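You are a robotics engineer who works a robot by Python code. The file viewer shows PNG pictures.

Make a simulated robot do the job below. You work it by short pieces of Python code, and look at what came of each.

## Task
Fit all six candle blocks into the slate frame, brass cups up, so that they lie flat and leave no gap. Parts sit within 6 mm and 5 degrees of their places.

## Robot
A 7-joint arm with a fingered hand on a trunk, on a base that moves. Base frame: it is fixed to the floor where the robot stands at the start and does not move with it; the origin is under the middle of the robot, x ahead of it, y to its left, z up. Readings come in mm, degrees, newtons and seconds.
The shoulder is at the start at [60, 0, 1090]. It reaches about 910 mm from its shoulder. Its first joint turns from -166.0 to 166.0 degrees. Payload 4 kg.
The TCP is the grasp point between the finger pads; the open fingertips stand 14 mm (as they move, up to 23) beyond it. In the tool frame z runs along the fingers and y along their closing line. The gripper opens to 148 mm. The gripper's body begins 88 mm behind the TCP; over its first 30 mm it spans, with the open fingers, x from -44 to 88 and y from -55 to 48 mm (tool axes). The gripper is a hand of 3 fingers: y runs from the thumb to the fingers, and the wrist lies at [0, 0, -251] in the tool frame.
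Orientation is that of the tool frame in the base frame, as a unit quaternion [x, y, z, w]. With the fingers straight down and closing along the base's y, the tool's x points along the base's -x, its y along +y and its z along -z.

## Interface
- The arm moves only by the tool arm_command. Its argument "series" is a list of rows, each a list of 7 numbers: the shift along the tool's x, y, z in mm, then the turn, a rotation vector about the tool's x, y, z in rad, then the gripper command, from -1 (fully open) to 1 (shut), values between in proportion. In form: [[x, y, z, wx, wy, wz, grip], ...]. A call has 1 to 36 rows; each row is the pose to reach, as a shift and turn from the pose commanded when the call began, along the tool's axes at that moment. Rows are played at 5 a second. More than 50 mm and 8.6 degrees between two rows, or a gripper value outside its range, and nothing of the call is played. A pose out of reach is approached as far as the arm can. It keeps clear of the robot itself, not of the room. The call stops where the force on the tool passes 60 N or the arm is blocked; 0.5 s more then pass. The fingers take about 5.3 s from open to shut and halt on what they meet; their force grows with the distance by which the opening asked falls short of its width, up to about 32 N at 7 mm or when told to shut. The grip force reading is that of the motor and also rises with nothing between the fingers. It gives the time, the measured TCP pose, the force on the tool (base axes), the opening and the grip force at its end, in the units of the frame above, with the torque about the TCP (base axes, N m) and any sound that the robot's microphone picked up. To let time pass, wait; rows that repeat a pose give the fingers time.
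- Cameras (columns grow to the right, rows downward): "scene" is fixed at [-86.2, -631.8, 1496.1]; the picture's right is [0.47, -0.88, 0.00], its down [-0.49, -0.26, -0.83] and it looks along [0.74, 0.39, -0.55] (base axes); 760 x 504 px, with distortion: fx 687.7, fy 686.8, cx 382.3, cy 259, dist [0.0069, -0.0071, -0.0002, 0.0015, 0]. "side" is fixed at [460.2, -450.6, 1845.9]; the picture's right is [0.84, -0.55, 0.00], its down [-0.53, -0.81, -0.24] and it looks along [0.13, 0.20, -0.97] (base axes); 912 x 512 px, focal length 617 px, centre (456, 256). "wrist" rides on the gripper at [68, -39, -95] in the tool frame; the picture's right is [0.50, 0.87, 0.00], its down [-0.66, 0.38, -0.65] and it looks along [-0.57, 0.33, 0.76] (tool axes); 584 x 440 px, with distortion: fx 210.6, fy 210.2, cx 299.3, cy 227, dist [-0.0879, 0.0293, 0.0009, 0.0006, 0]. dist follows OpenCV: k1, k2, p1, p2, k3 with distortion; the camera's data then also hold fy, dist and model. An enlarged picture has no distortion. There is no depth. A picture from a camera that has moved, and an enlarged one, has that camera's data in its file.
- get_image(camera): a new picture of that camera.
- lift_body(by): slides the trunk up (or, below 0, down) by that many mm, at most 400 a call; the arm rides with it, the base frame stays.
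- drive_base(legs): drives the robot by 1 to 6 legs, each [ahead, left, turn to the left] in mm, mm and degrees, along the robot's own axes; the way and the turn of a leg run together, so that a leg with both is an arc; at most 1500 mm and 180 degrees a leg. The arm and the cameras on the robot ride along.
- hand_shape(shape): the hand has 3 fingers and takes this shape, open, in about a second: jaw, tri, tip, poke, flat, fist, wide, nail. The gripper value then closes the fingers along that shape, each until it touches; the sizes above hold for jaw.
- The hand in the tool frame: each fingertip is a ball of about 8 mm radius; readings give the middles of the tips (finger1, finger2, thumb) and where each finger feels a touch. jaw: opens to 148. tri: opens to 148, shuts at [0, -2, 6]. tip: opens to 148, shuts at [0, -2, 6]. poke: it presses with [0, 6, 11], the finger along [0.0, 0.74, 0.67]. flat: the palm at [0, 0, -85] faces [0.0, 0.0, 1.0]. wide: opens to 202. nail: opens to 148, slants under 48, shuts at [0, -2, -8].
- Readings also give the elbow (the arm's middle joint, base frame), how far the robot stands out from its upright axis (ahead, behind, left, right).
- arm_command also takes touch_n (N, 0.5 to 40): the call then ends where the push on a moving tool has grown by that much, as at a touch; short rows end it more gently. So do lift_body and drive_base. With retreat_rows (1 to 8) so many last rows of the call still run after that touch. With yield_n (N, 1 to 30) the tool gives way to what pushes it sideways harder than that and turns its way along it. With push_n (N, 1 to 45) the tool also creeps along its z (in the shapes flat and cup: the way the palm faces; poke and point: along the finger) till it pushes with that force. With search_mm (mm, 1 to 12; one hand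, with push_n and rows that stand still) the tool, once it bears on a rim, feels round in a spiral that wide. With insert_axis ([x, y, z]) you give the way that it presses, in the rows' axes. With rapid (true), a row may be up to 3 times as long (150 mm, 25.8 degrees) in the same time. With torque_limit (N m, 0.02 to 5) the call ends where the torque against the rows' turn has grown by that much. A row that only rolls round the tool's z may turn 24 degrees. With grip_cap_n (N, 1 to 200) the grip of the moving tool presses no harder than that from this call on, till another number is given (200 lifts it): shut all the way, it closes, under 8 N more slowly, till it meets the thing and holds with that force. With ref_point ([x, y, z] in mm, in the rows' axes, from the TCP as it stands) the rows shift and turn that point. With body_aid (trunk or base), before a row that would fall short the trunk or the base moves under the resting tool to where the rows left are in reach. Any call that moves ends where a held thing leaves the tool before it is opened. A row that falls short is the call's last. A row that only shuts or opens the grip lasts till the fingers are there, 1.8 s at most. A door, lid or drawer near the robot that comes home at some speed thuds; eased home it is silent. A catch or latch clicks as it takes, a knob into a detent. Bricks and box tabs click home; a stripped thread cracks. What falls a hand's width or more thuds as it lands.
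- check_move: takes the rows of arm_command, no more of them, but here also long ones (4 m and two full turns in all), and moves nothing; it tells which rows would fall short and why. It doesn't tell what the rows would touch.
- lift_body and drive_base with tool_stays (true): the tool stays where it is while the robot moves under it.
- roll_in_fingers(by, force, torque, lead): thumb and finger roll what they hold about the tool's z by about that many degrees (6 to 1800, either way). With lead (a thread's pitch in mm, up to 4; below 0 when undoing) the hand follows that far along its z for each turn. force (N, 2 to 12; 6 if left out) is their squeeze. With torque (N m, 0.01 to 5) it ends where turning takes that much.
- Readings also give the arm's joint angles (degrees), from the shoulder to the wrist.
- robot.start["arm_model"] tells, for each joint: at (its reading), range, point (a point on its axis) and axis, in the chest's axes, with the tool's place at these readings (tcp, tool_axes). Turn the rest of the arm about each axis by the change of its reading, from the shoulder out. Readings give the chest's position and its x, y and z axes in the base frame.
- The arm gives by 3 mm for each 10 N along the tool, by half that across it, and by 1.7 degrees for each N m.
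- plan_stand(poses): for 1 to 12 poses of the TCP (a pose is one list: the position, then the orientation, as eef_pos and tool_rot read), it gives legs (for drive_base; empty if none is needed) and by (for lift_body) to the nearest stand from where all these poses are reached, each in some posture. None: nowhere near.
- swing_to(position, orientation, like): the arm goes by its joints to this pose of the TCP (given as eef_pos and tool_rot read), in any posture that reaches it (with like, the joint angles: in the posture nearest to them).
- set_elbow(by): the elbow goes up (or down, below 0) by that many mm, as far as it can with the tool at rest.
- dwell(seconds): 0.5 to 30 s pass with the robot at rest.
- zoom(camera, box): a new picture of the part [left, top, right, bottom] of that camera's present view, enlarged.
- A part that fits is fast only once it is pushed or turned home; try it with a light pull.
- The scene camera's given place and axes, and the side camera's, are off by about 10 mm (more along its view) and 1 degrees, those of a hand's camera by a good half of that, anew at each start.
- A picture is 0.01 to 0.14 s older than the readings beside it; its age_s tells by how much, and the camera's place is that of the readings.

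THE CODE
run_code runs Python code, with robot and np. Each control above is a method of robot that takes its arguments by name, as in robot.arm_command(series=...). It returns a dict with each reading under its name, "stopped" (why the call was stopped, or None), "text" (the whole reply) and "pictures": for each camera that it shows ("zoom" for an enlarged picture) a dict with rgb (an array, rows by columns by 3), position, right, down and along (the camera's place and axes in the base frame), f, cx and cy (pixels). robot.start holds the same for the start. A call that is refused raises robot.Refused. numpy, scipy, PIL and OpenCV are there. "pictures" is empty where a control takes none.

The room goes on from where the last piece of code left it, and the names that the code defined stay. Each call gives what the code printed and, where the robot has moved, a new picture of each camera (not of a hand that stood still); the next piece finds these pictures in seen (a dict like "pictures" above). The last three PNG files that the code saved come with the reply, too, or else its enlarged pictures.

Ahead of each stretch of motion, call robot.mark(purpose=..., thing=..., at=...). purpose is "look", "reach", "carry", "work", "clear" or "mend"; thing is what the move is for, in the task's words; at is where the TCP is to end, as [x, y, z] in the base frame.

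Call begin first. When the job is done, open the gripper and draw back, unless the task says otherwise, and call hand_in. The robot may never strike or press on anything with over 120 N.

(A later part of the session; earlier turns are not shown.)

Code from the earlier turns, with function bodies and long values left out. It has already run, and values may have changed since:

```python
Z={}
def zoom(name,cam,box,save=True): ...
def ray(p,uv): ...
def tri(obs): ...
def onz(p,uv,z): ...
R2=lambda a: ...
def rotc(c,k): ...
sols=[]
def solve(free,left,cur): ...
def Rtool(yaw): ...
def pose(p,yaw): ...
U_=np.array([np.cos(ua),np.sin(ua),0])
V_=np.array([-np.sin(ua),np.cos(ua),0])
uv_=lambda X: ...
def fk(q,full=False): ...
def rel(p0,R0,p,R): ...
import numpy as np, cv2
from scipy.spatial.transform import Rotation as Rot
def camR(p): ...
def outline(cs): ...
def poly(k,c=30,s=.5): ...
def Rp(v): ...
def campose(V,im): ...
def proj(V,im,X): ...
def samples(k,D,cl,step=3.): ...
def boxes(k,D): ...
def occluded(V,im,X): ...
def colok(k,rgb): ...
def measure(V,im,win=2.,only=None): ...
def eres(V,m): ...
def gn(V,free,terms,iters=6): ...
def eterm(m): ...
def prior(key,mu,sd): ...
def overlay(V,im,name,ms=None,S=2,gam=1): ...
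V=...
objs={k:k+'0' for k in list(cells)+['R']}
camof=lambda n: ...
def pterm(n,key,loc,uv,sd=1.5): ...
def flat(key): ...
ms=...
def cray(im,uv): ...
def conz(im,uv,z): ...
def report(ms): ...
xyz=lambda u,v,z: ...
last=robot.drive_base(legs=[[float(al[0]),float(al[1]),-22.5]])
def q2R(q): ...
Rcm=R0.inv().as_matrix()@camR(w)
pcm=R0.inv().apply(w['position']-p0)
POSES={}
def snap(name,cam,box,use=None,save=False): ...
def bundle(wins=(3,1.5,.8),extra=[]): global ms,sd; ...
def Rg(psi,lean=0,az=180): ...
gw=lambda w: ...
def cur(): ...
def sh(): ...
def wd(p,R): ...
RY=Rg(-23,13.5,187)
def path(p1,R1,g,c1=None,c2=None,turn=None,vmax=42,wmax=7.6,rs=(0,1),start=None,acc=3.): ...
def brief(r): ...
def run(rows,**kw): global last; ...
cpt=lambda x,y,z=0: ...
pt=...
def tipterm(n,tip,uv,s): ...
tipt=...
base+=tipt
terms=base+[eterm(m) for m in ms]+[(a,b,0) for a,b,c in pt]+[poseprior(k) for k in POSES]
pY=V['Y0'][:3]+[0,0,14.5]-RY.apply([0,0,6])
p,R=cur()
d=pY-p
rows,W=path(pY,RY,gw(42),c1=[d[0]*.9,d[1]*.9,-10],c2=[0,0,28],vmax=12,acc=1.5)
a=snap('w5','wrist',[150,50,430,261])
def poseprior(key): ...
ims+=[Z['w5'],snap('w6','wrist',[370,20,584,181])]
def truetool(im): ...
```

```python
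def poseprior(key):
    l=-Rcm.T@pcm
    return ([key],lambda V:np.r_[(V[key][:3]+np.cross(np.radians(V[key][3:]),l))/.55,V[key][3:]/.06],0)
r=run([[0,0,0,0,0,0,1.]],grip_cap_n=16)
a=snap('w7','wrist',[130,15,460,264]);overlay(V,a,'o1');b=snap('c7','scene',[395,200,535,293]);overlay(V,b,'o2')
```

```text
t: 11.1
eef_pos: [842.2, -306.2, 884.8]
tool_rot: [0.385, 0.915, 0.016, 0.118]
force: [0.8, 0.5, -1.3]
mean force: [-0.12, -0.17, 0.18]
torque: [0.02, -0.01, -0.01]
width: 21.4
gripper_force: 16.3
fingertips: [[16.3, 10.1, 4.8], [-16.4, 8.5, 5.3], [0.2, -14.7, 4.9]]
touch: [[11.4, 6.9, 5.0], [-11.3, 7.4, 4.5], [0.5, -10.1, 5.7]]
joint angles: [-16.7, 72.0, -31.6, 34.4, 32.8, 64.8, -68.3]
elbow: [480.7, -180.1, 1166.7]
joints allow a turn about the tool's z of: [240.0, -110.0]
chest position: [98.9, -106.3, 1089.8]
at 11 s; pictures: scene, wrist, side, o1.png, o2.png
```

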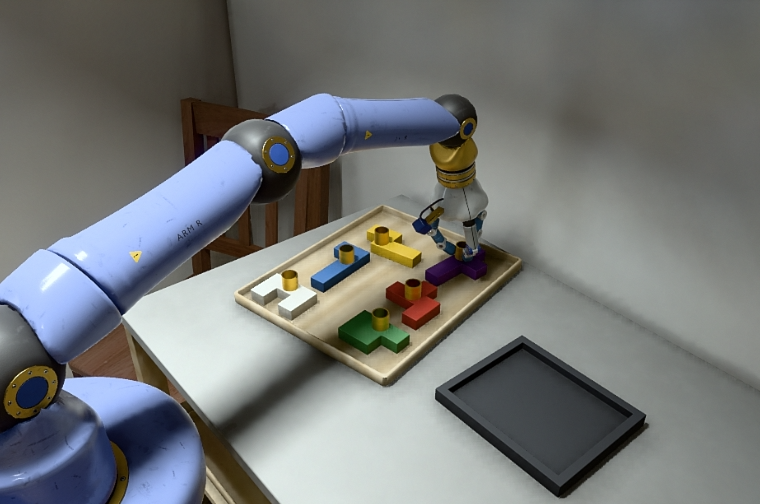

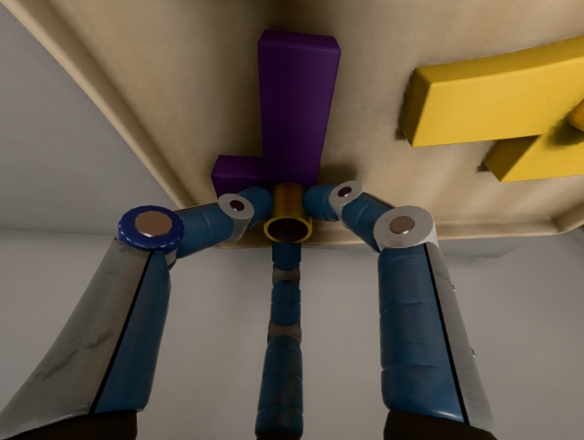

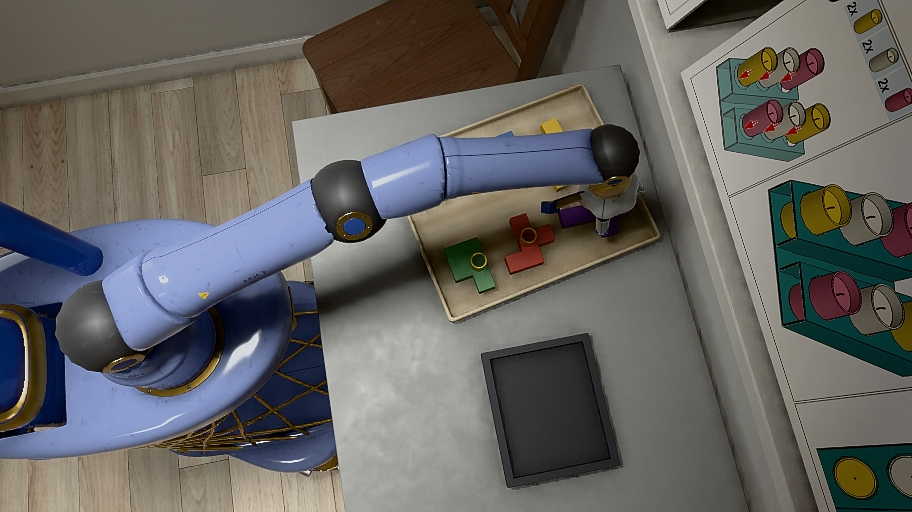

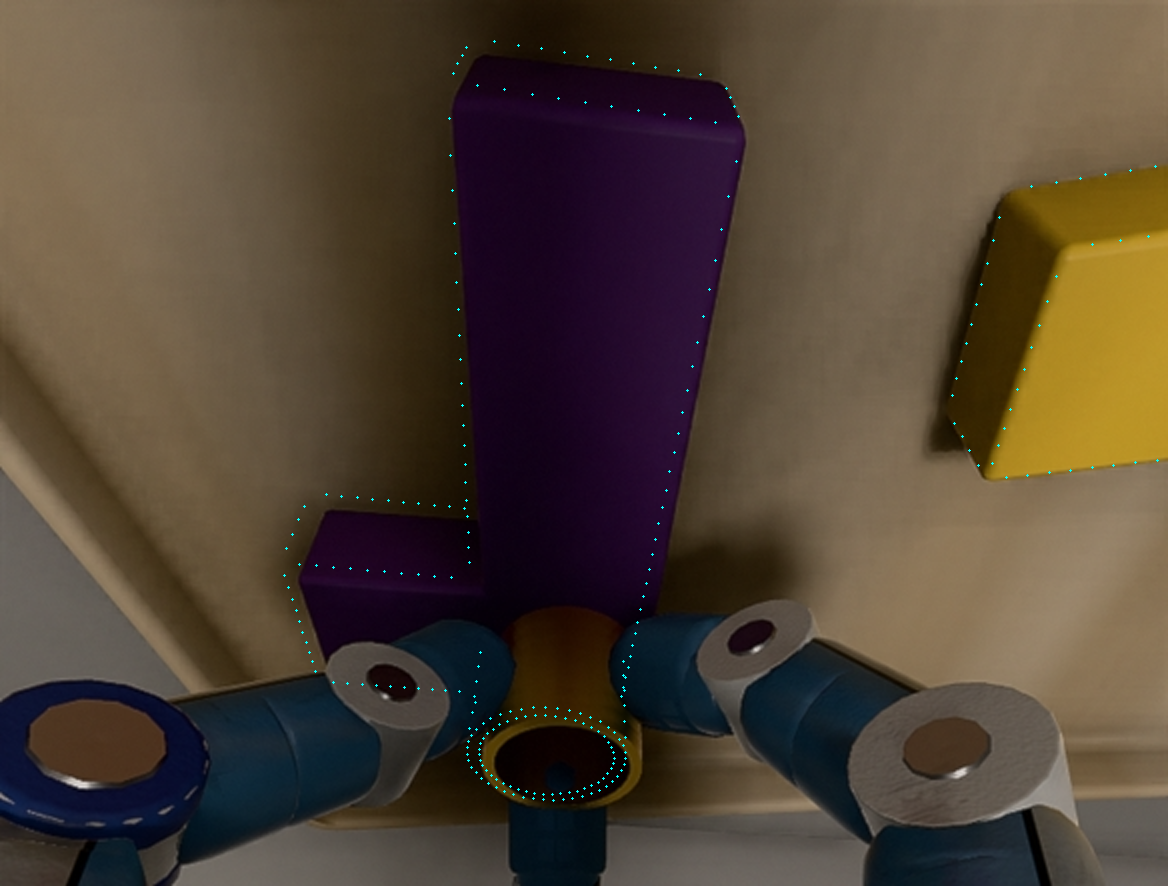

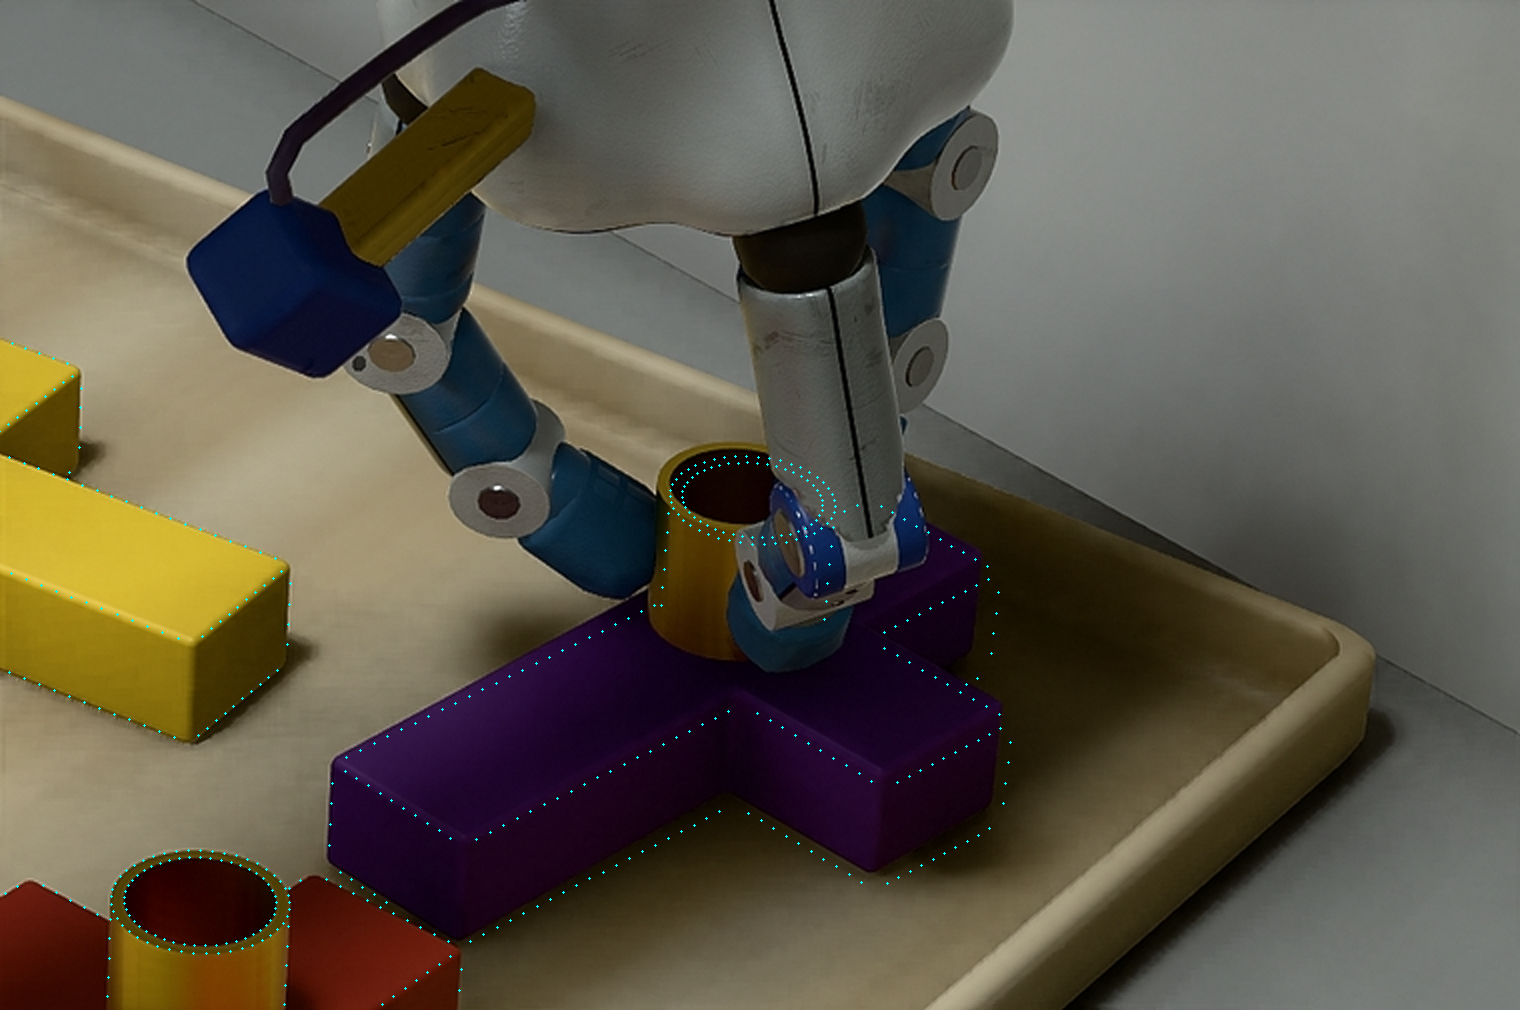

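```python
SOL=sols[0];NAME=dict(U='white',L='blue',N='yellow',P='green',F='red',Y='purple')
def balls():
    p,R=cur();B=[]
    for t in np.array(last['fingertips']):
        r=np.hypot(*t[:2]);e=np.r_[t[:2]/r,0];J=[e*r+[0,0,5],e*(r+17)+[0,0,-10],e*(r*.8+31)+[0,0,-40],e*36+[0,0,-90]]
        for i in range(3):
            for f in np.linspace(0,1,6):B.append((p+R.apply(J[i]*(1-f)+J[i+1]*f),9+3*f if i==0 else 13))
    return B,[(p+R.apply([0,0,-125]),55),(p+R.apply([76,-44,-105]),24),(p+R.apply([50,-29,-115]),18),(p+R.apply([0,0,-190]),45),(p+R.apply([0,0,-251]),45)]
def mat2v(p,M):
    R=Rot.from_matrix(M);q=R.as_quat();yaw=2*np.arctan2(q[2],q[3]);t=(R*Rot.from_euler('z',-yaw)).as_rotvec()
    return np.r_[p,np.degrees(t[:2]),(np.degrees(yaw)+180)%360-180]
def rawuv(cam,X):
    if cam=='wrist':
        p,R=cur();im=dict(position=p+R.apply(pcm),R=R.as_matrix()@Rcm,corr=['wrist'])
    else:
        s=robot.start['pictures'][cam];im=dict(position=s['position'],R=camR(s),corr=[cam])
    s=robot.start['pictures'][cam];p,R=campose(V,im);Y=(np.atleast_2d(X)-p)@R;x=Y[:,:2]/np.maximum(Y[:,2:],20);r2=np.minimum((x**2).sum(1,keepdims=True),2);d=s.get('dist',[0,0])
    return x*(1+d[0]*r2+d[1]*r2*r2)*s['f']+[s['cx'],s['cy']]
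def corners(k,v):
    if k=='R':P=np.array([(-88,-103),(88,-103),(88,103),(-88,103),(0,103),(0,-103),(88,0),(-88,0)])
    else:P=poly(k)
    X=np.vstack([np.c_[P,np.zeros(len(P))],np.c_[P,np.full(len(P),-19.)],[[13,13,25],[-13,-13,25],[13,-13,25],[-13,13,25]]]);return X@Rp(v).T+v[:3]
def boxof(cam,X,m=12):
    W,H={'wrist':(584,440),'scene':(760,504),'side':(912,512)}[cam]
    uv=rawuv(cam,X);return np.clip(np.r_[uv.min(0)-m,uv.max(0)+m],0,[W,H,W,H])
HOLD={};placed=[];nlook=0
def look(k,atframe=True,wins=(4,2,1,.6),show=True,held=True):
    """fit the held block (6 dof), the placed blocks and the hand"""
    global nlook,TOOL,LI,LM
    nlook+=1;p,R=cur();key=None;pri=[]
    if k and held:
        key='%s_%d'%(k,nlook)
        V[key]=mat2v(p+R.apply(HOLD[k][0]),R.as_matrix()@HOLD[k][1]) if k in HOLD else V[objs[k]].copy();objs[k]=key
        pri.append(prior(key,V[key],[5,5,5,5,5,5]))
    free=[key] if key else []
    if atframe:
        for j in placed+['R']:
            n='%s_%d'%(j,nlook);V[n]=V[objs[j]].copy();objs[j]=n;free.append(n)
            mu=V[n].copy();mu[3:5]=0
            if j=='R':mu[2]=V['R0'][2]
            pri.append(prior(n,mu,[.3,.3,.03,.02,.02,.2] if j=='R' else [1,1,.3,.2,.2,1]))
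    LI=[];B,B2=balls()
    if k:LI.append(snap('w_a%d'%nlook,'wrist',boxof('wrist',corners(k,V[objs[k]]),20)))
    if atframe:
        LI.append(snap('w_b%d'%nlook,'wrist',boxof('wrist',corners('R',V[objs['R']]),5)))
        LI.append(snap('c_b%d'%nlook,'scene',[425,315,665,500]));LI.append(snap('s_b%d'%nlook,'side',[470,322,640,496]))
    else:
        LI.append(snap('w_b%d'%nlook,'wrist',[40,0,544,380]))
    if k:LI.append(snap('c_a%d'%nlook,'scene',boxof('scene',corners(k,V[objs[k]]),22)))
    for im in LI:im['balls']=B if im['corr'][0]=='wrist' else B+B2
    pk=LI[0]['pk'];free.append(pk)
    for win in wins:
        LM=[m for im in LI for m in measure(V,im,win,[k])+measure(V,im,min(win,2),[j for j in objs if j!=k])]
        s=gn(V,free,[eterm(m) for m in LM]+pri+[poseprior(pk)],6)
    TOOL=truetool(LI[0])
    print('hand seen-read',TOOL[0]-p,np.degrees((TOOL[1]*R.inv()).as_rotvec()))
    if key:
        HOLD[k]=(TOOL[1].inv().apply(V[key][:3]-TOOL[0]),TOOL[1].inv().as_matrix()@Rp(V[key]))
        print(key,V[key],s[key],'in hand',HOLD[k][0],HOLD[k][1][:,2]*57.3)
    if atframe:
        print('frame',V[objs['R']])
        for j in placed+([k] if key else []):print(j,'off its place',offs(j))
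    report([m for m in LM if m['k'] in [k,'R']+placed])
    if show:
        ww=[i for i in LI if i['corr'][0]=='wrist'];cc=[i for i in LI if i['corr'][0]=='scene']
        overlay(V,ww[0],'o1',LM,S=1.5,gam=.7);overlay(V,cc[-1],'o2',LM,S=1.2,gam=.7)
def target(k,dx=0,dy=0,dz=0):
    (i,j),r=SOL[k];f=V[objs['R']];return np.r_[f[:3]+Rp(f)@[(i-2)*30+dx,(j-2.5)*30+dy,-12+19.3+dz],0,0,f[5]+90*r]
def offs(k):
    t=target(k);v=V[objs[k]];Rf=Rp(V[objs['R']]);return np.r_[Rf.T@(v[:3]-t[:3]),(Rf.T@[v[3],v[4],0])[:2],(v[5]-t[5]+180)%360-180]
def toolfor(k,v):
    R=Rot.from_matrix(Rp(v)@HOLD[k][1].T);return v[:3]-R.apply(HOLD[k][0]),R
def lowest(k,W):
    out=[]
    for p,R in W:
        X=corners(k,mat2v(p+R.apply(HOLD[k][0]),R.as_matrix()@HOLD[k][1]));out.append(round(X[:,2].min()))
    return out
look('Y',False)
p1,R1=toolfor('Y',target('Y',-1.5,-1.5,32))
rows,W=path(p1,R1,1,c1=np.array([0,0,110])-12*U_,c2=[0,0,70],turn=-90,rs=(.15,.92),start=TOOL,vmax=32)
print(len(rows),[round(wd(*w)) for w in W],lowest('Y',W),[round(w[0]@V_) for w in W]);print(robot.check_move(series=rows)['text'])
```

```text
hand seen-read [-0.19 -0.35  1.  ] [ 0.12  0.09 -0.14]
Y_1 [ 844.15 -305.8   866.39    0.36   -1.03  -20.04] [0.24 0.13 0.21 0.2  0.2  0.12] in hand [ 3.   -0.32 19.31] [-11.09   5.93 -55.9 ]
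w_a1 Y_1 157 med|r| mm 0.09 inl 0.93 | w_b1 Y_1 154 med|r| mm 0.14 inl 0.94 | c_a1 Y_1 138 med|r| mm 0.10 inl 0.86 | 
18 [652, 649, 642, 633, 625, 620, 616, 614, 612, 612, 612, 613, 615, 617, 619, 619, 617, 616] [854, 872, 893, 909, 919, 924, 928, 930, 931, 931, 930, 929, 926, 922, 914, 901, 887, 881] [38, 33, 16, -9, -32, -53, -72, -90, -108, -125, -142, -159, -177, -195, -214, -235, -243, -243]
every row is in reach
fingertips at the last pose, as now bent (base frame): [[656.0, -526.0, 911.0], [632.0, -546.0, 918.0], [628.0, -518.0, 912.0]]
at 11 s; pictures: scene, wrist, side, o1.png, o2.png
```

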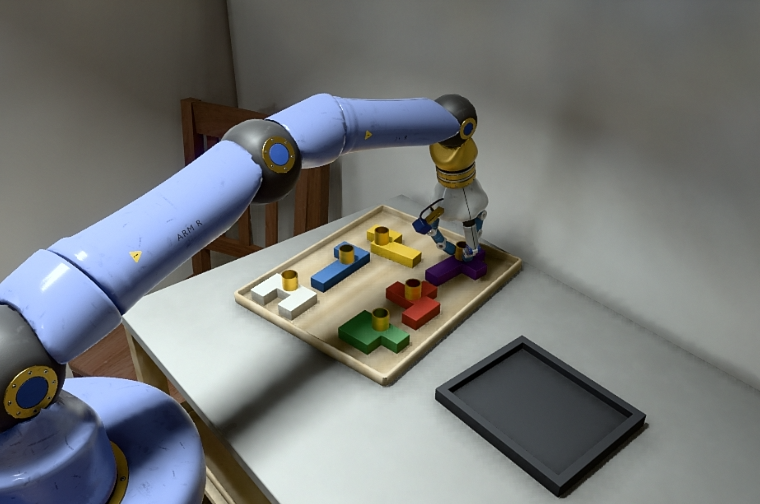

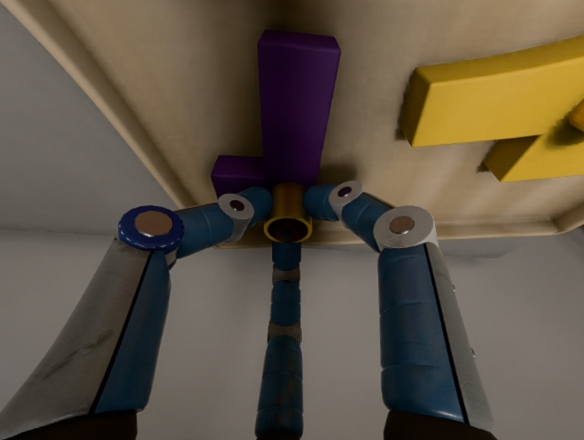

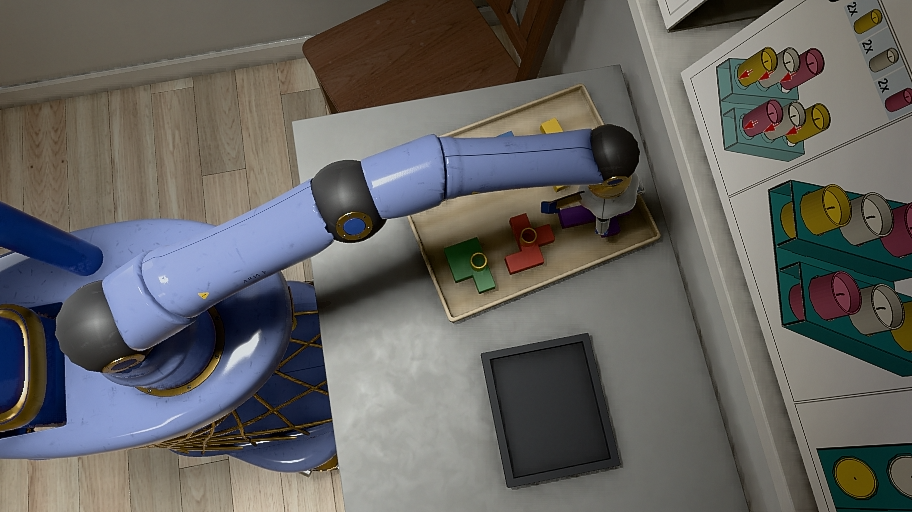

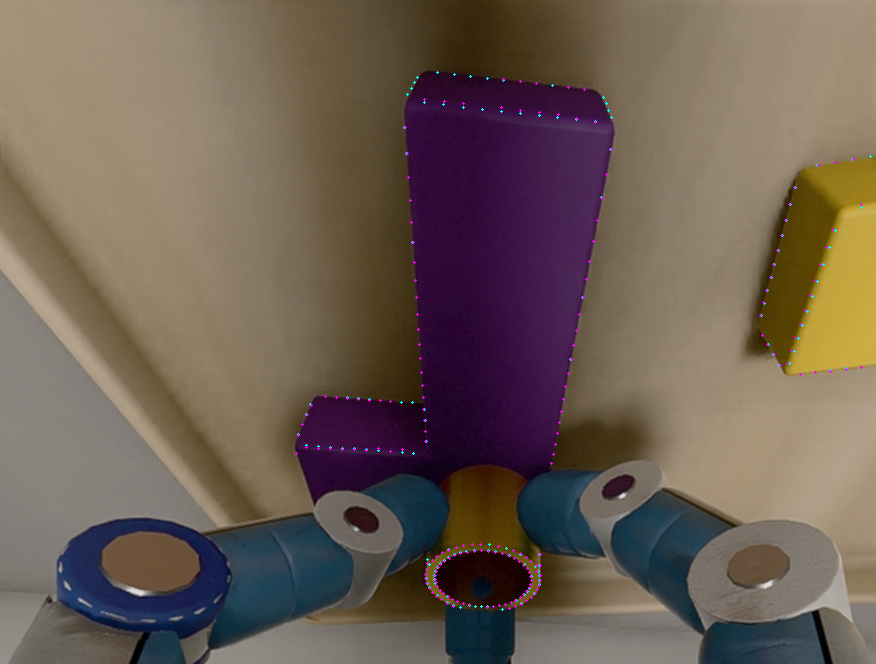

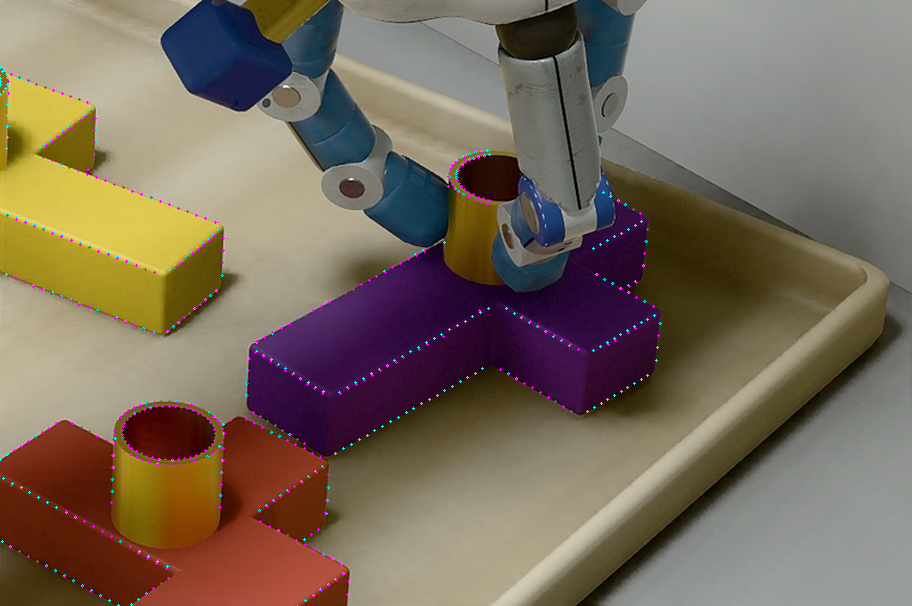

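```python
fl=lambda p:[float(x) for x in p]
robot.mark(purpose='carry',thing='purple candle block',at=fl(toolfor('Y',target('Y'))[0]))
run(rows);look('Y');print(TOOL[0]-p1,np.degrees((TOOL[1]*R1.inv()).as_rotvec()))
```

```text
t: 15.2
eef_pos: [638.8, -529.4, 918.1]
tool_rot: [0.928, 0.357, -0.073, 0.083]
force: [0.1, 0.6, -2.0]
torque: [-0.03, -0.01, 0.03]
width: 21.5
gripper_force: 16.2
fingertips: [[16.7, 10.0, 5.4], [-14.9, 7.1, 4.3], [0.2, -14.7, 4.9]]
touch: [[12.4, 6.4, 4.8], [-9.4, 6.0, 3.8], [0.7, -10.2, 5.5]]
joint angles: [-10.1, 66.0, -54.8, 56.2, 39.0, 70.6, -5.4]
elbow: [455.8, -225.9, 1207.9]
joints allow a turn about the tool's z of: [180.0, -190.0]
chest position: [98.2, -106.3, 1091.3]
hand seen-read [2.09 0.48 0.2 ] [ 0.04  0.04 -0.09]
Y_2 [ 641.52 -532.08  899.96   -5.29    3.41 -108.84] [0.1  0.06 0.1  0.1  0.17 0.09] in hand [ 1.99  0.89 18.5 ] [ -5.16   4.17 -56.91]
frame [ 580.43 -520.38  860.24   -0.      0.    -22.3 ]
Y off its place [ 0.96 -2.65 32.42 -6.19  1.15  3.46]
w_a2 Y_2 162 med|r| mm 0.09 inl 0.96 | w_a2 R_2 58 med|r| mm 0.10 inl 0.98 | w_b2 Y_2 164 med|r| mm 0.09 inl 0.91 | w_b2 R_2 135 med|r| mm 0.08 inl 0.97 | c_b2 Y_2 219 med|r| mm 0.09 inl 0.99 | c_b2 R_2 324 med|r| mm 0.07 inl 1.00 | s_b2 Y_2 56 med|r| mm 0.14 inl 1.00 | s_b2 R_2 170 med|r| mm 0.04 inl 0.99 | c_a2 Y_2 220 med|r| mm 0.07 inl 0.91 | c_a2 R_2 87 med|r| mm 0.17 inl 0.99 | 
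[ 1.73 -0.68 -0.7 ] [ 0.07  0.15 -0.06]
at 15 s; pictures: scene, wrist, side, o1.png, o2.png
```

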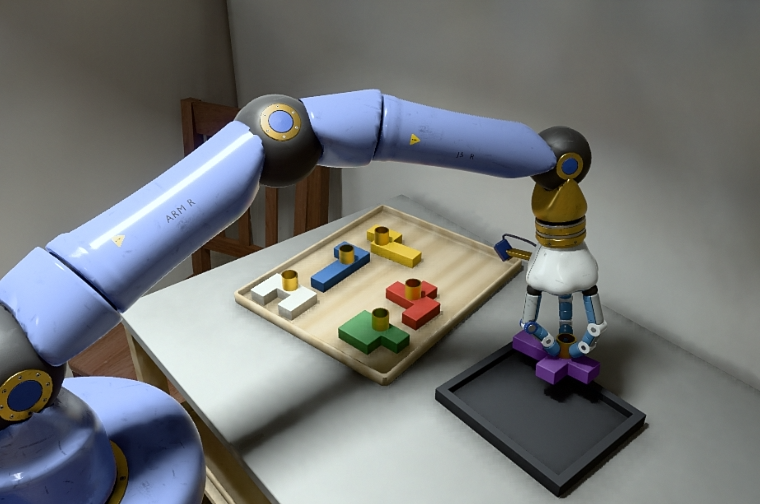

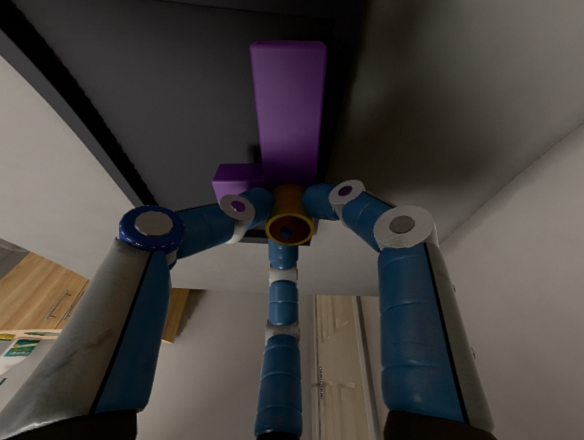

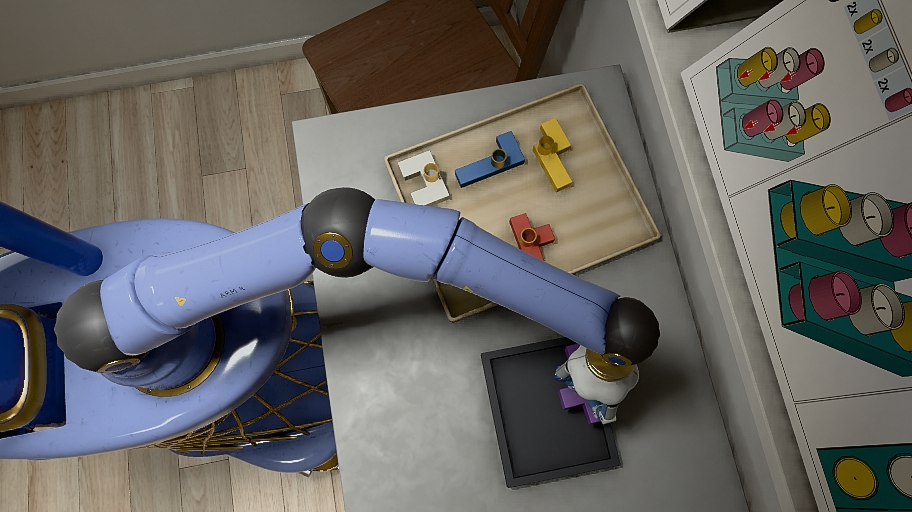

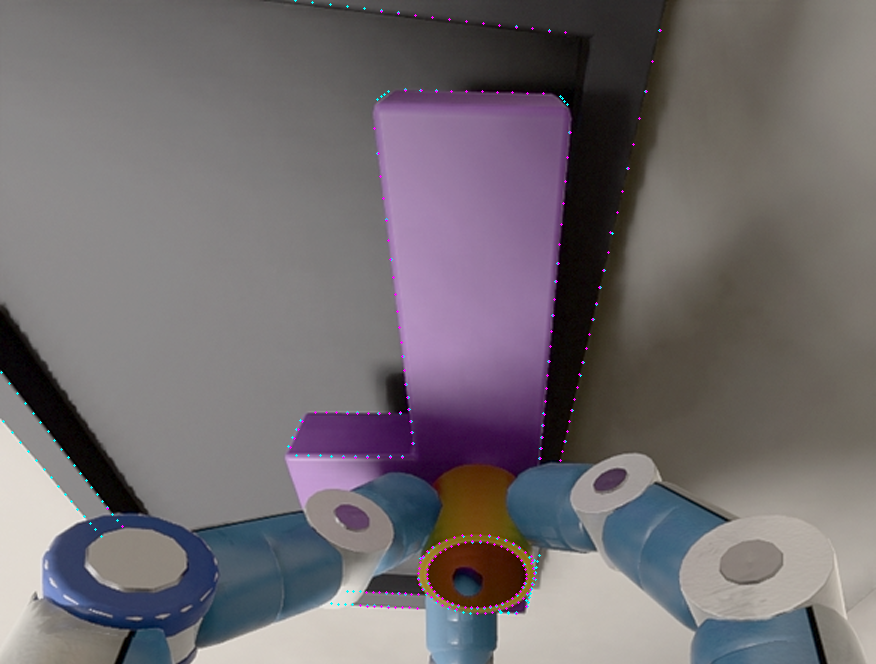

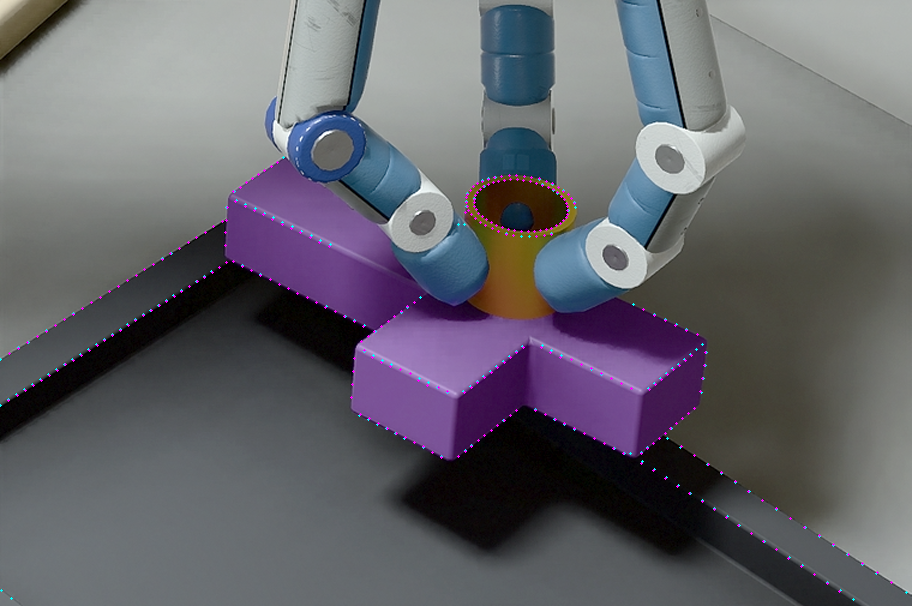

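```python
def addcal(im,use):
    j=dict(im);j['objs']=dict(im['objs']);j['objs']['R']='R0';j['use']=use;Z['cal%d'%len(ims)]=j;ims.append(j)
addcal(Z['w_b2'],['R']);addcal(Z['w_b1'],['N'])
base.append(([ 'D'],lambda V:(V['D'][:1]-30)/.02,0))
bundle((.8,))
objs['R']='R0'
look('Y',show=False,wins=(2,1,.6))
def approach(k,dx,dy,dz,vmax=6,wmax=2.,touch=3,straight=False,**kw):
    global p1,R1
    p1,R1=toolfor(k,target(k,dx,dy,dz));d=p1-TOOL[0]
    if straight: rows,W=path(p1,R1,1,start=TOOL,vmax=vmax,wmax=wmax,acc=1.2)
    else: rows,W=path(p1,R1,1,c1=[d[0]*1.3,d[1]*1.3,d[2]*.1],c2=[0,0,-d[2]*.7],rs=(0,.6),start=TOOL,vmax=vmax,wmax=wmax,acc=1.2)
    print(len(rows),'rows',d,round(wd(p1,R1)))
    r=run(rows,touch_n=touch,**kw);print('stopped',r['stopped']);return r
approach('Y',-3,-2.5,5,wmax=3)
look('Y');print(TOOL[0]-p1,np.degrees((TOOL[1]*R1.inv()).as_rotvec()))
```

```text
D [29.99  0.59 19.18 12.72 24.41  0.67 10.84 75.74 90.66 11.67 12.   18.    0.26] [0.02 0.04 0.13 0.03 0.08 0.16 0.05 0.08 0.1  0.1  1.   1.   0.18]
side [-4.18  3.33 -1.88  0.26 -0.16 -0.05] [1.38 1.31 1.17 0.07 0.08 0.06]
scene [ 2.18 -6.26 -8.27  0.17  0.56 -0.23] [0.87 1.18 0.85 0.03 0.05 0.04]
wrist [ 7.06  0.55  7.88  0.19  0.24 -0.39] [0.34 0.94 0.88 0.04 0.05 0.05]
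R0 [ 579.05 -519.81  861.23   -0.01   -0.    -22.27] [0.38 0.35 1.26 0.03 0.03 0.06]
U0 [632.05 -97.81 866.14   0.01  -0.   -10.43] [0.55 0.44 1.26 0.03 0.03 0.12]
zt [866.13] [1.26]
L0 [ 741.   -138.04  866.13    0.     -0.01  -10.71] [0.54 0.45 1.26 0.03 0.03 0.1 ]
N0 [ 821.16 -162.07  866.1     0.      0.     -7.45] [0.55 0.48 1.26 0.03 0.03 0.08]
P0 [ 612.95 -269.68  866.15    0.     -0.    -13.27] [0.44 0.38 1.26 0.03 0.03 0.14]
F0 [ 703.65 -279.03  866.13   -0.     -0.    -14.57] [0.45 0.4  1.26 0.03 0.03 0.11]
Y0 [ 841.18 -307.9   866.14    0.     -0.    -21.99] [0.47 0.46 1.26 0.03 0.03 0.08]
e0 [-0.01  0.33 -0.33 -0.05 -0.02  0.  ] [0.48 0.43 0.42 0.04 0.04 0.04]
e1.8 [ 0.35 -0.33  0.15  0.02 -0.   -0.06] [0.5  0.43 0.43 0.04 0.05 0.04]
e7.0 [-0.77  0.34 -0.57  0.01  0.    0.04] [0.34 0.31 0.31 0.05 0.05 0.04]
e9.6 [ 0.38 -0.21  0.31  0.    0.01  0.  ] [0.34 0.3  0.32 0.06 0.05 0.04]
e15.2 [ 0.34 -0.26  0.38  0.02  0.02  0.  ] [0.49 0.41 0.43 0.05 0.05 0.06]
e11.1 [ 0.24 -0.01 -0.05  0.   -0.    0.  ] [0.38 0.34 0.39 0.06 0.06 0.06]
hand seen-read [-0.11 -0.22  0.37] [ 0.03  0.07 -0.08]
Y_3 [ 640.18 -531.52  900.89   -5.27    3.49 -108.81] [0.1  0.05 0.1  0.09 0.16 0.08] in hand [ 3.29  0.63 17.42] [ -5.14   4.23 -56.91]
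frame [ 579.04 -519.82  861.23   -0.      0.    -22.28]
Y off its place [ 1.02 -2.65 32.36 -6.2   1.23  3.47]
w_a3 Y_3 164 med|r| mm 0.09 inl 0.95 | w_a3 R_3 70 med|r| mm 0.10 inl 0.99 | w_b3 Y_3 167 med|r| mm 0.09 inl 0.95 | w_b3 R_3 135 med|r| mm 0.06 inl 0.98 | c_b3 Y_3 223 med|r| mm 0.09 inl 0.98 | c_b3 R_3 322 med|r| mm 0.06 inl 1.00 | s_b3 Y_3 58 med|r| mm 0.14 inl 1.00 | s_b3 R_3 170 med|r| mm 0.04 inl 0.99 | c_a3 Y_3 226 med|r| mm 0.06 inl 0.97 | c_a3 R_3 73 med|r| mm 0.20 inl 0.99 | 
7 rows [ -4.71   0.2  -27.39] 614
t: 17.1
eef_pos: [634.1, -528.5, 891.4]
tool_rot: [0.942, 0.33, -0.028, 0.053]
force: [0.9, 0.5, -0.8]
torque: [0.04, -0.03, 0.0]
width: 21.4
gripper_force: 15.7
fingertips: [[18.3, 9.1, 4.8], [-14.3, 7.2, 3.8], [0.1, -13.6, 5.7]]
touch: [[14.3, 7.8, 4.6], [-9.4, 7.2, 4.8], [1.1, -8.5, 4.8]]
joint angles: [-6.9, 66.0, -50.9, 58.5, 42.9, 68.6, -6.2]
elbow: [449.8, -240.8, 1208.1]
joints allow a turn about the tool's z of: [180.0, -200.0]
chest position: [98.2, -106.4, 1091.3]
stopped None
hand seen-read [-0.21 -1.07  0.14] [ 0.05 -0.03  0.11]
Y_4 [ 637.2  -529.94  873.85    0.02    1.11 -107.52] [0.1  0.05 0.1  0.11 0.18 0.08] in hand [ 3.89  0.93 17.56] [ -4.12   5.35 -56.9 ]
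frame [ 579.05 -519.85  861.23   -0.     -0.    -22.25]
Y off its place [-2.37 -2.31  5.32 -0.41  1.04  4.74]
w_a4 Y_4 160 med|r| mm 0.07 inl 1.00 | w_a4 R_4 81 med|r| mm 0.08 inl 0.94 | w_b4 Y_4 160 med|r| mm 0.10 inl 0.99 | w_b4 R_4 176 med|r| mm 0.07 inl 0.97 | c_b4 Y_4 222 med|r| mm 0.09 inl 0.99 | c_b4 R_4 324 med|r| mm 0.06 inl 0.99 | s_b4 Y_4 34 med|r| mm 0.08 inl 1.00 | s_b4 R_4 150 med|r| mm 0.03 inl 0.99 | c_a4 Y_4 221 med|r| mm 0.06 inl 0.95 | c_a4 R_4 111 med|r| mm 0.10 inl 0.99 | 
[-0.09 -0.14  0.46] [-0.23 -0.38  0.36]
at 17 s; pictures: scene, wrist, side, o1.png, o2.png
```

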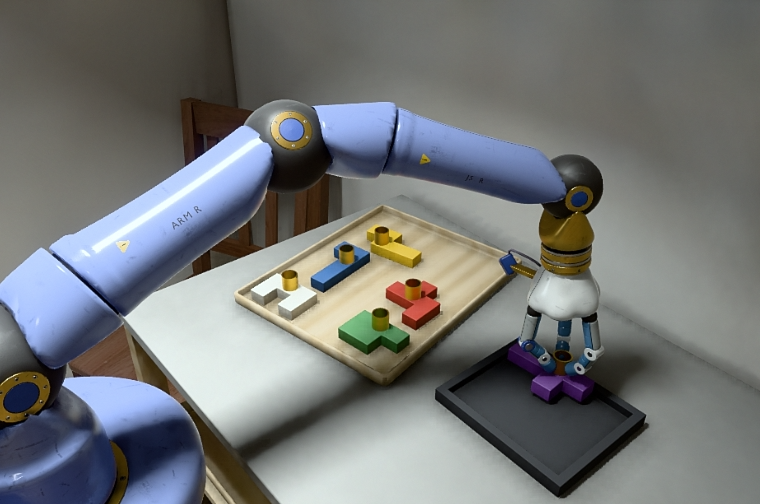

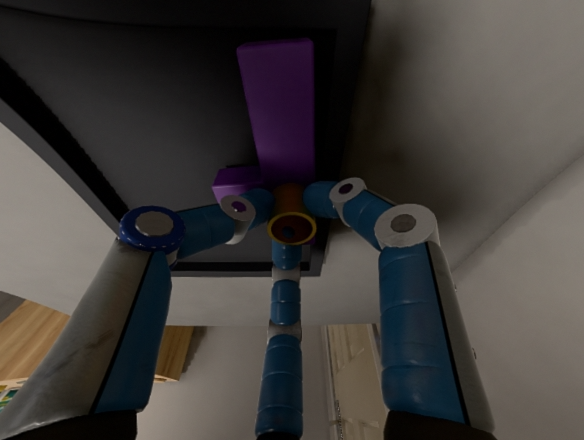

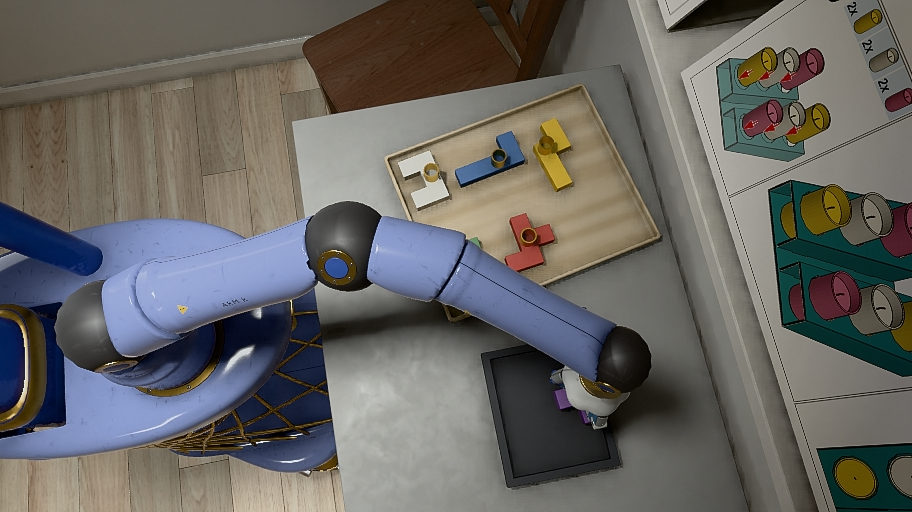

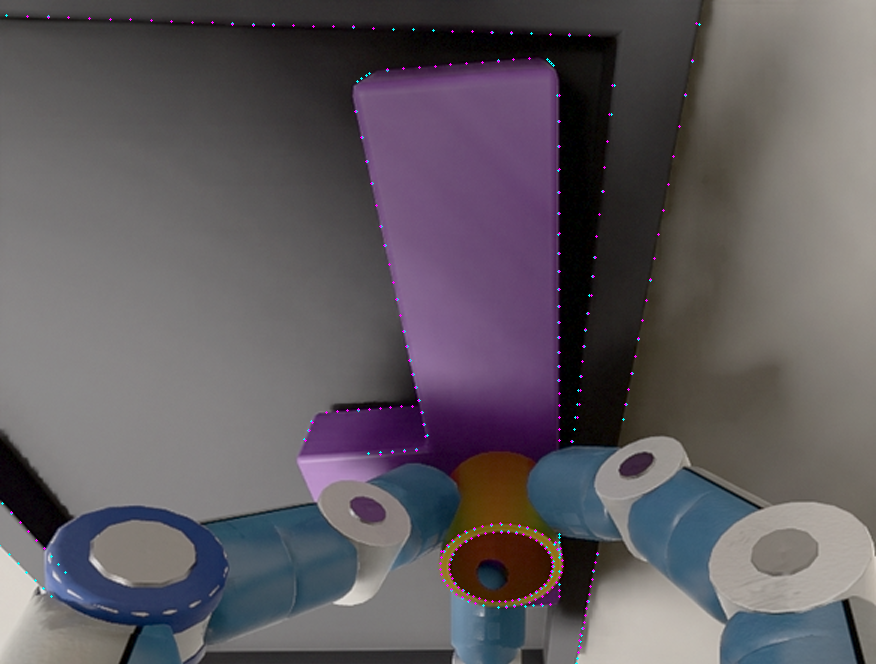

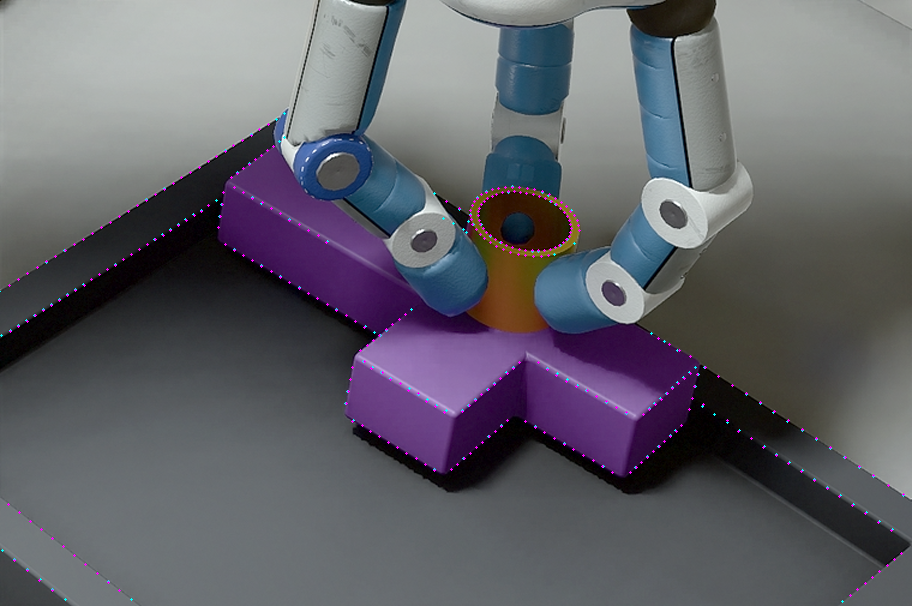

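```python
approach('Y',0.2,0.4,1.2,vmax=4,wmax=2.5,straight=True,grip_cap_n=9)
look('Y');print(TOOL[0]-p1,np.degrees((TOOL[1]*R1.inv()).as_rotvec()))
```

```text
3 rows [ 3.1   1.84 -4.19] 611
t: 18.2
eef_pos: [637.8, -526.6, 887.7]
tool_rot: [0.955, 0.29, -0.023, 0.052]
force: [-0.4, 0.0, -0.5]
torque: [0.01, 0.04, 0.02]
width: 21.4
gripper_force: 9.4
fingertips: [[17.1, 10.0, 5.3], [-15.4, 9.6, 5.4], [0.1, -13.6, 5.7]]
touch: [[12.8, 7.0, 5.7], [-9.7, 8.1, 4.1], [1.6, -8.6, 5.8]]
joint angles: [-7.1, 66.5, -51.2, 58.3, 43.8, 68.5, -1.3]
elbow: [450.8, -241.3, 1205.0]
joints allow a turn about the tool's z of: [180.0, -200.0]
chest position: [98.3, -106.3, 1091.3]
stopped None
hand seen-read [-0.7  -1.03  0.21] [-0.01 -0.07 -0.  ]
Y_5 [ 640.51 -529.16  869.79    0.43   -1.06 -111.48] [0.1  0.05 0.1  0.11 0.18 0.09] in hand [ 3.32  1.59 18.13] [ -5.31   4.73 -56.86]
frame [ 579.05 -519.85  861.23    0.     -0.    -22.26]
Y off its place [ 0.4  -0.33  1.26  0.79 -0.82  0.78]
w_a5 Y_5 158 med|r| mm 0.08 inl 0.99 | w_a5 R_5 61 med|r| mm 0.14 inl 0.87 | w_b5 Y_5 159 med|r| mm 0.10 inl 0.97 | w_b5 R_5 190 med|r| mm 0.09 inl 0.92 | c_b5 Y_5 221 med|r| mm 0.10 inl 0.99 | c_b5 R_5 329 med|r| mm 0.07 inl 1.00 | s_b5 Y_5 35 med|r| mm 0.18 inl 0.97 | s_b5 R_5 151 med|r| mm 0.03 inl 0.99 | c_a5 Y_5 219 med|r| mm 0.09 inl 0.96 | c_a5 R_5 119 med|r| mm 0.11 inl 1.00 | 
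[0.1  0.09 0.55] [ 0.28  0.27 -0.16]
at 18 s; pictures: scene, wrist, side, o1.png, o2.png
```

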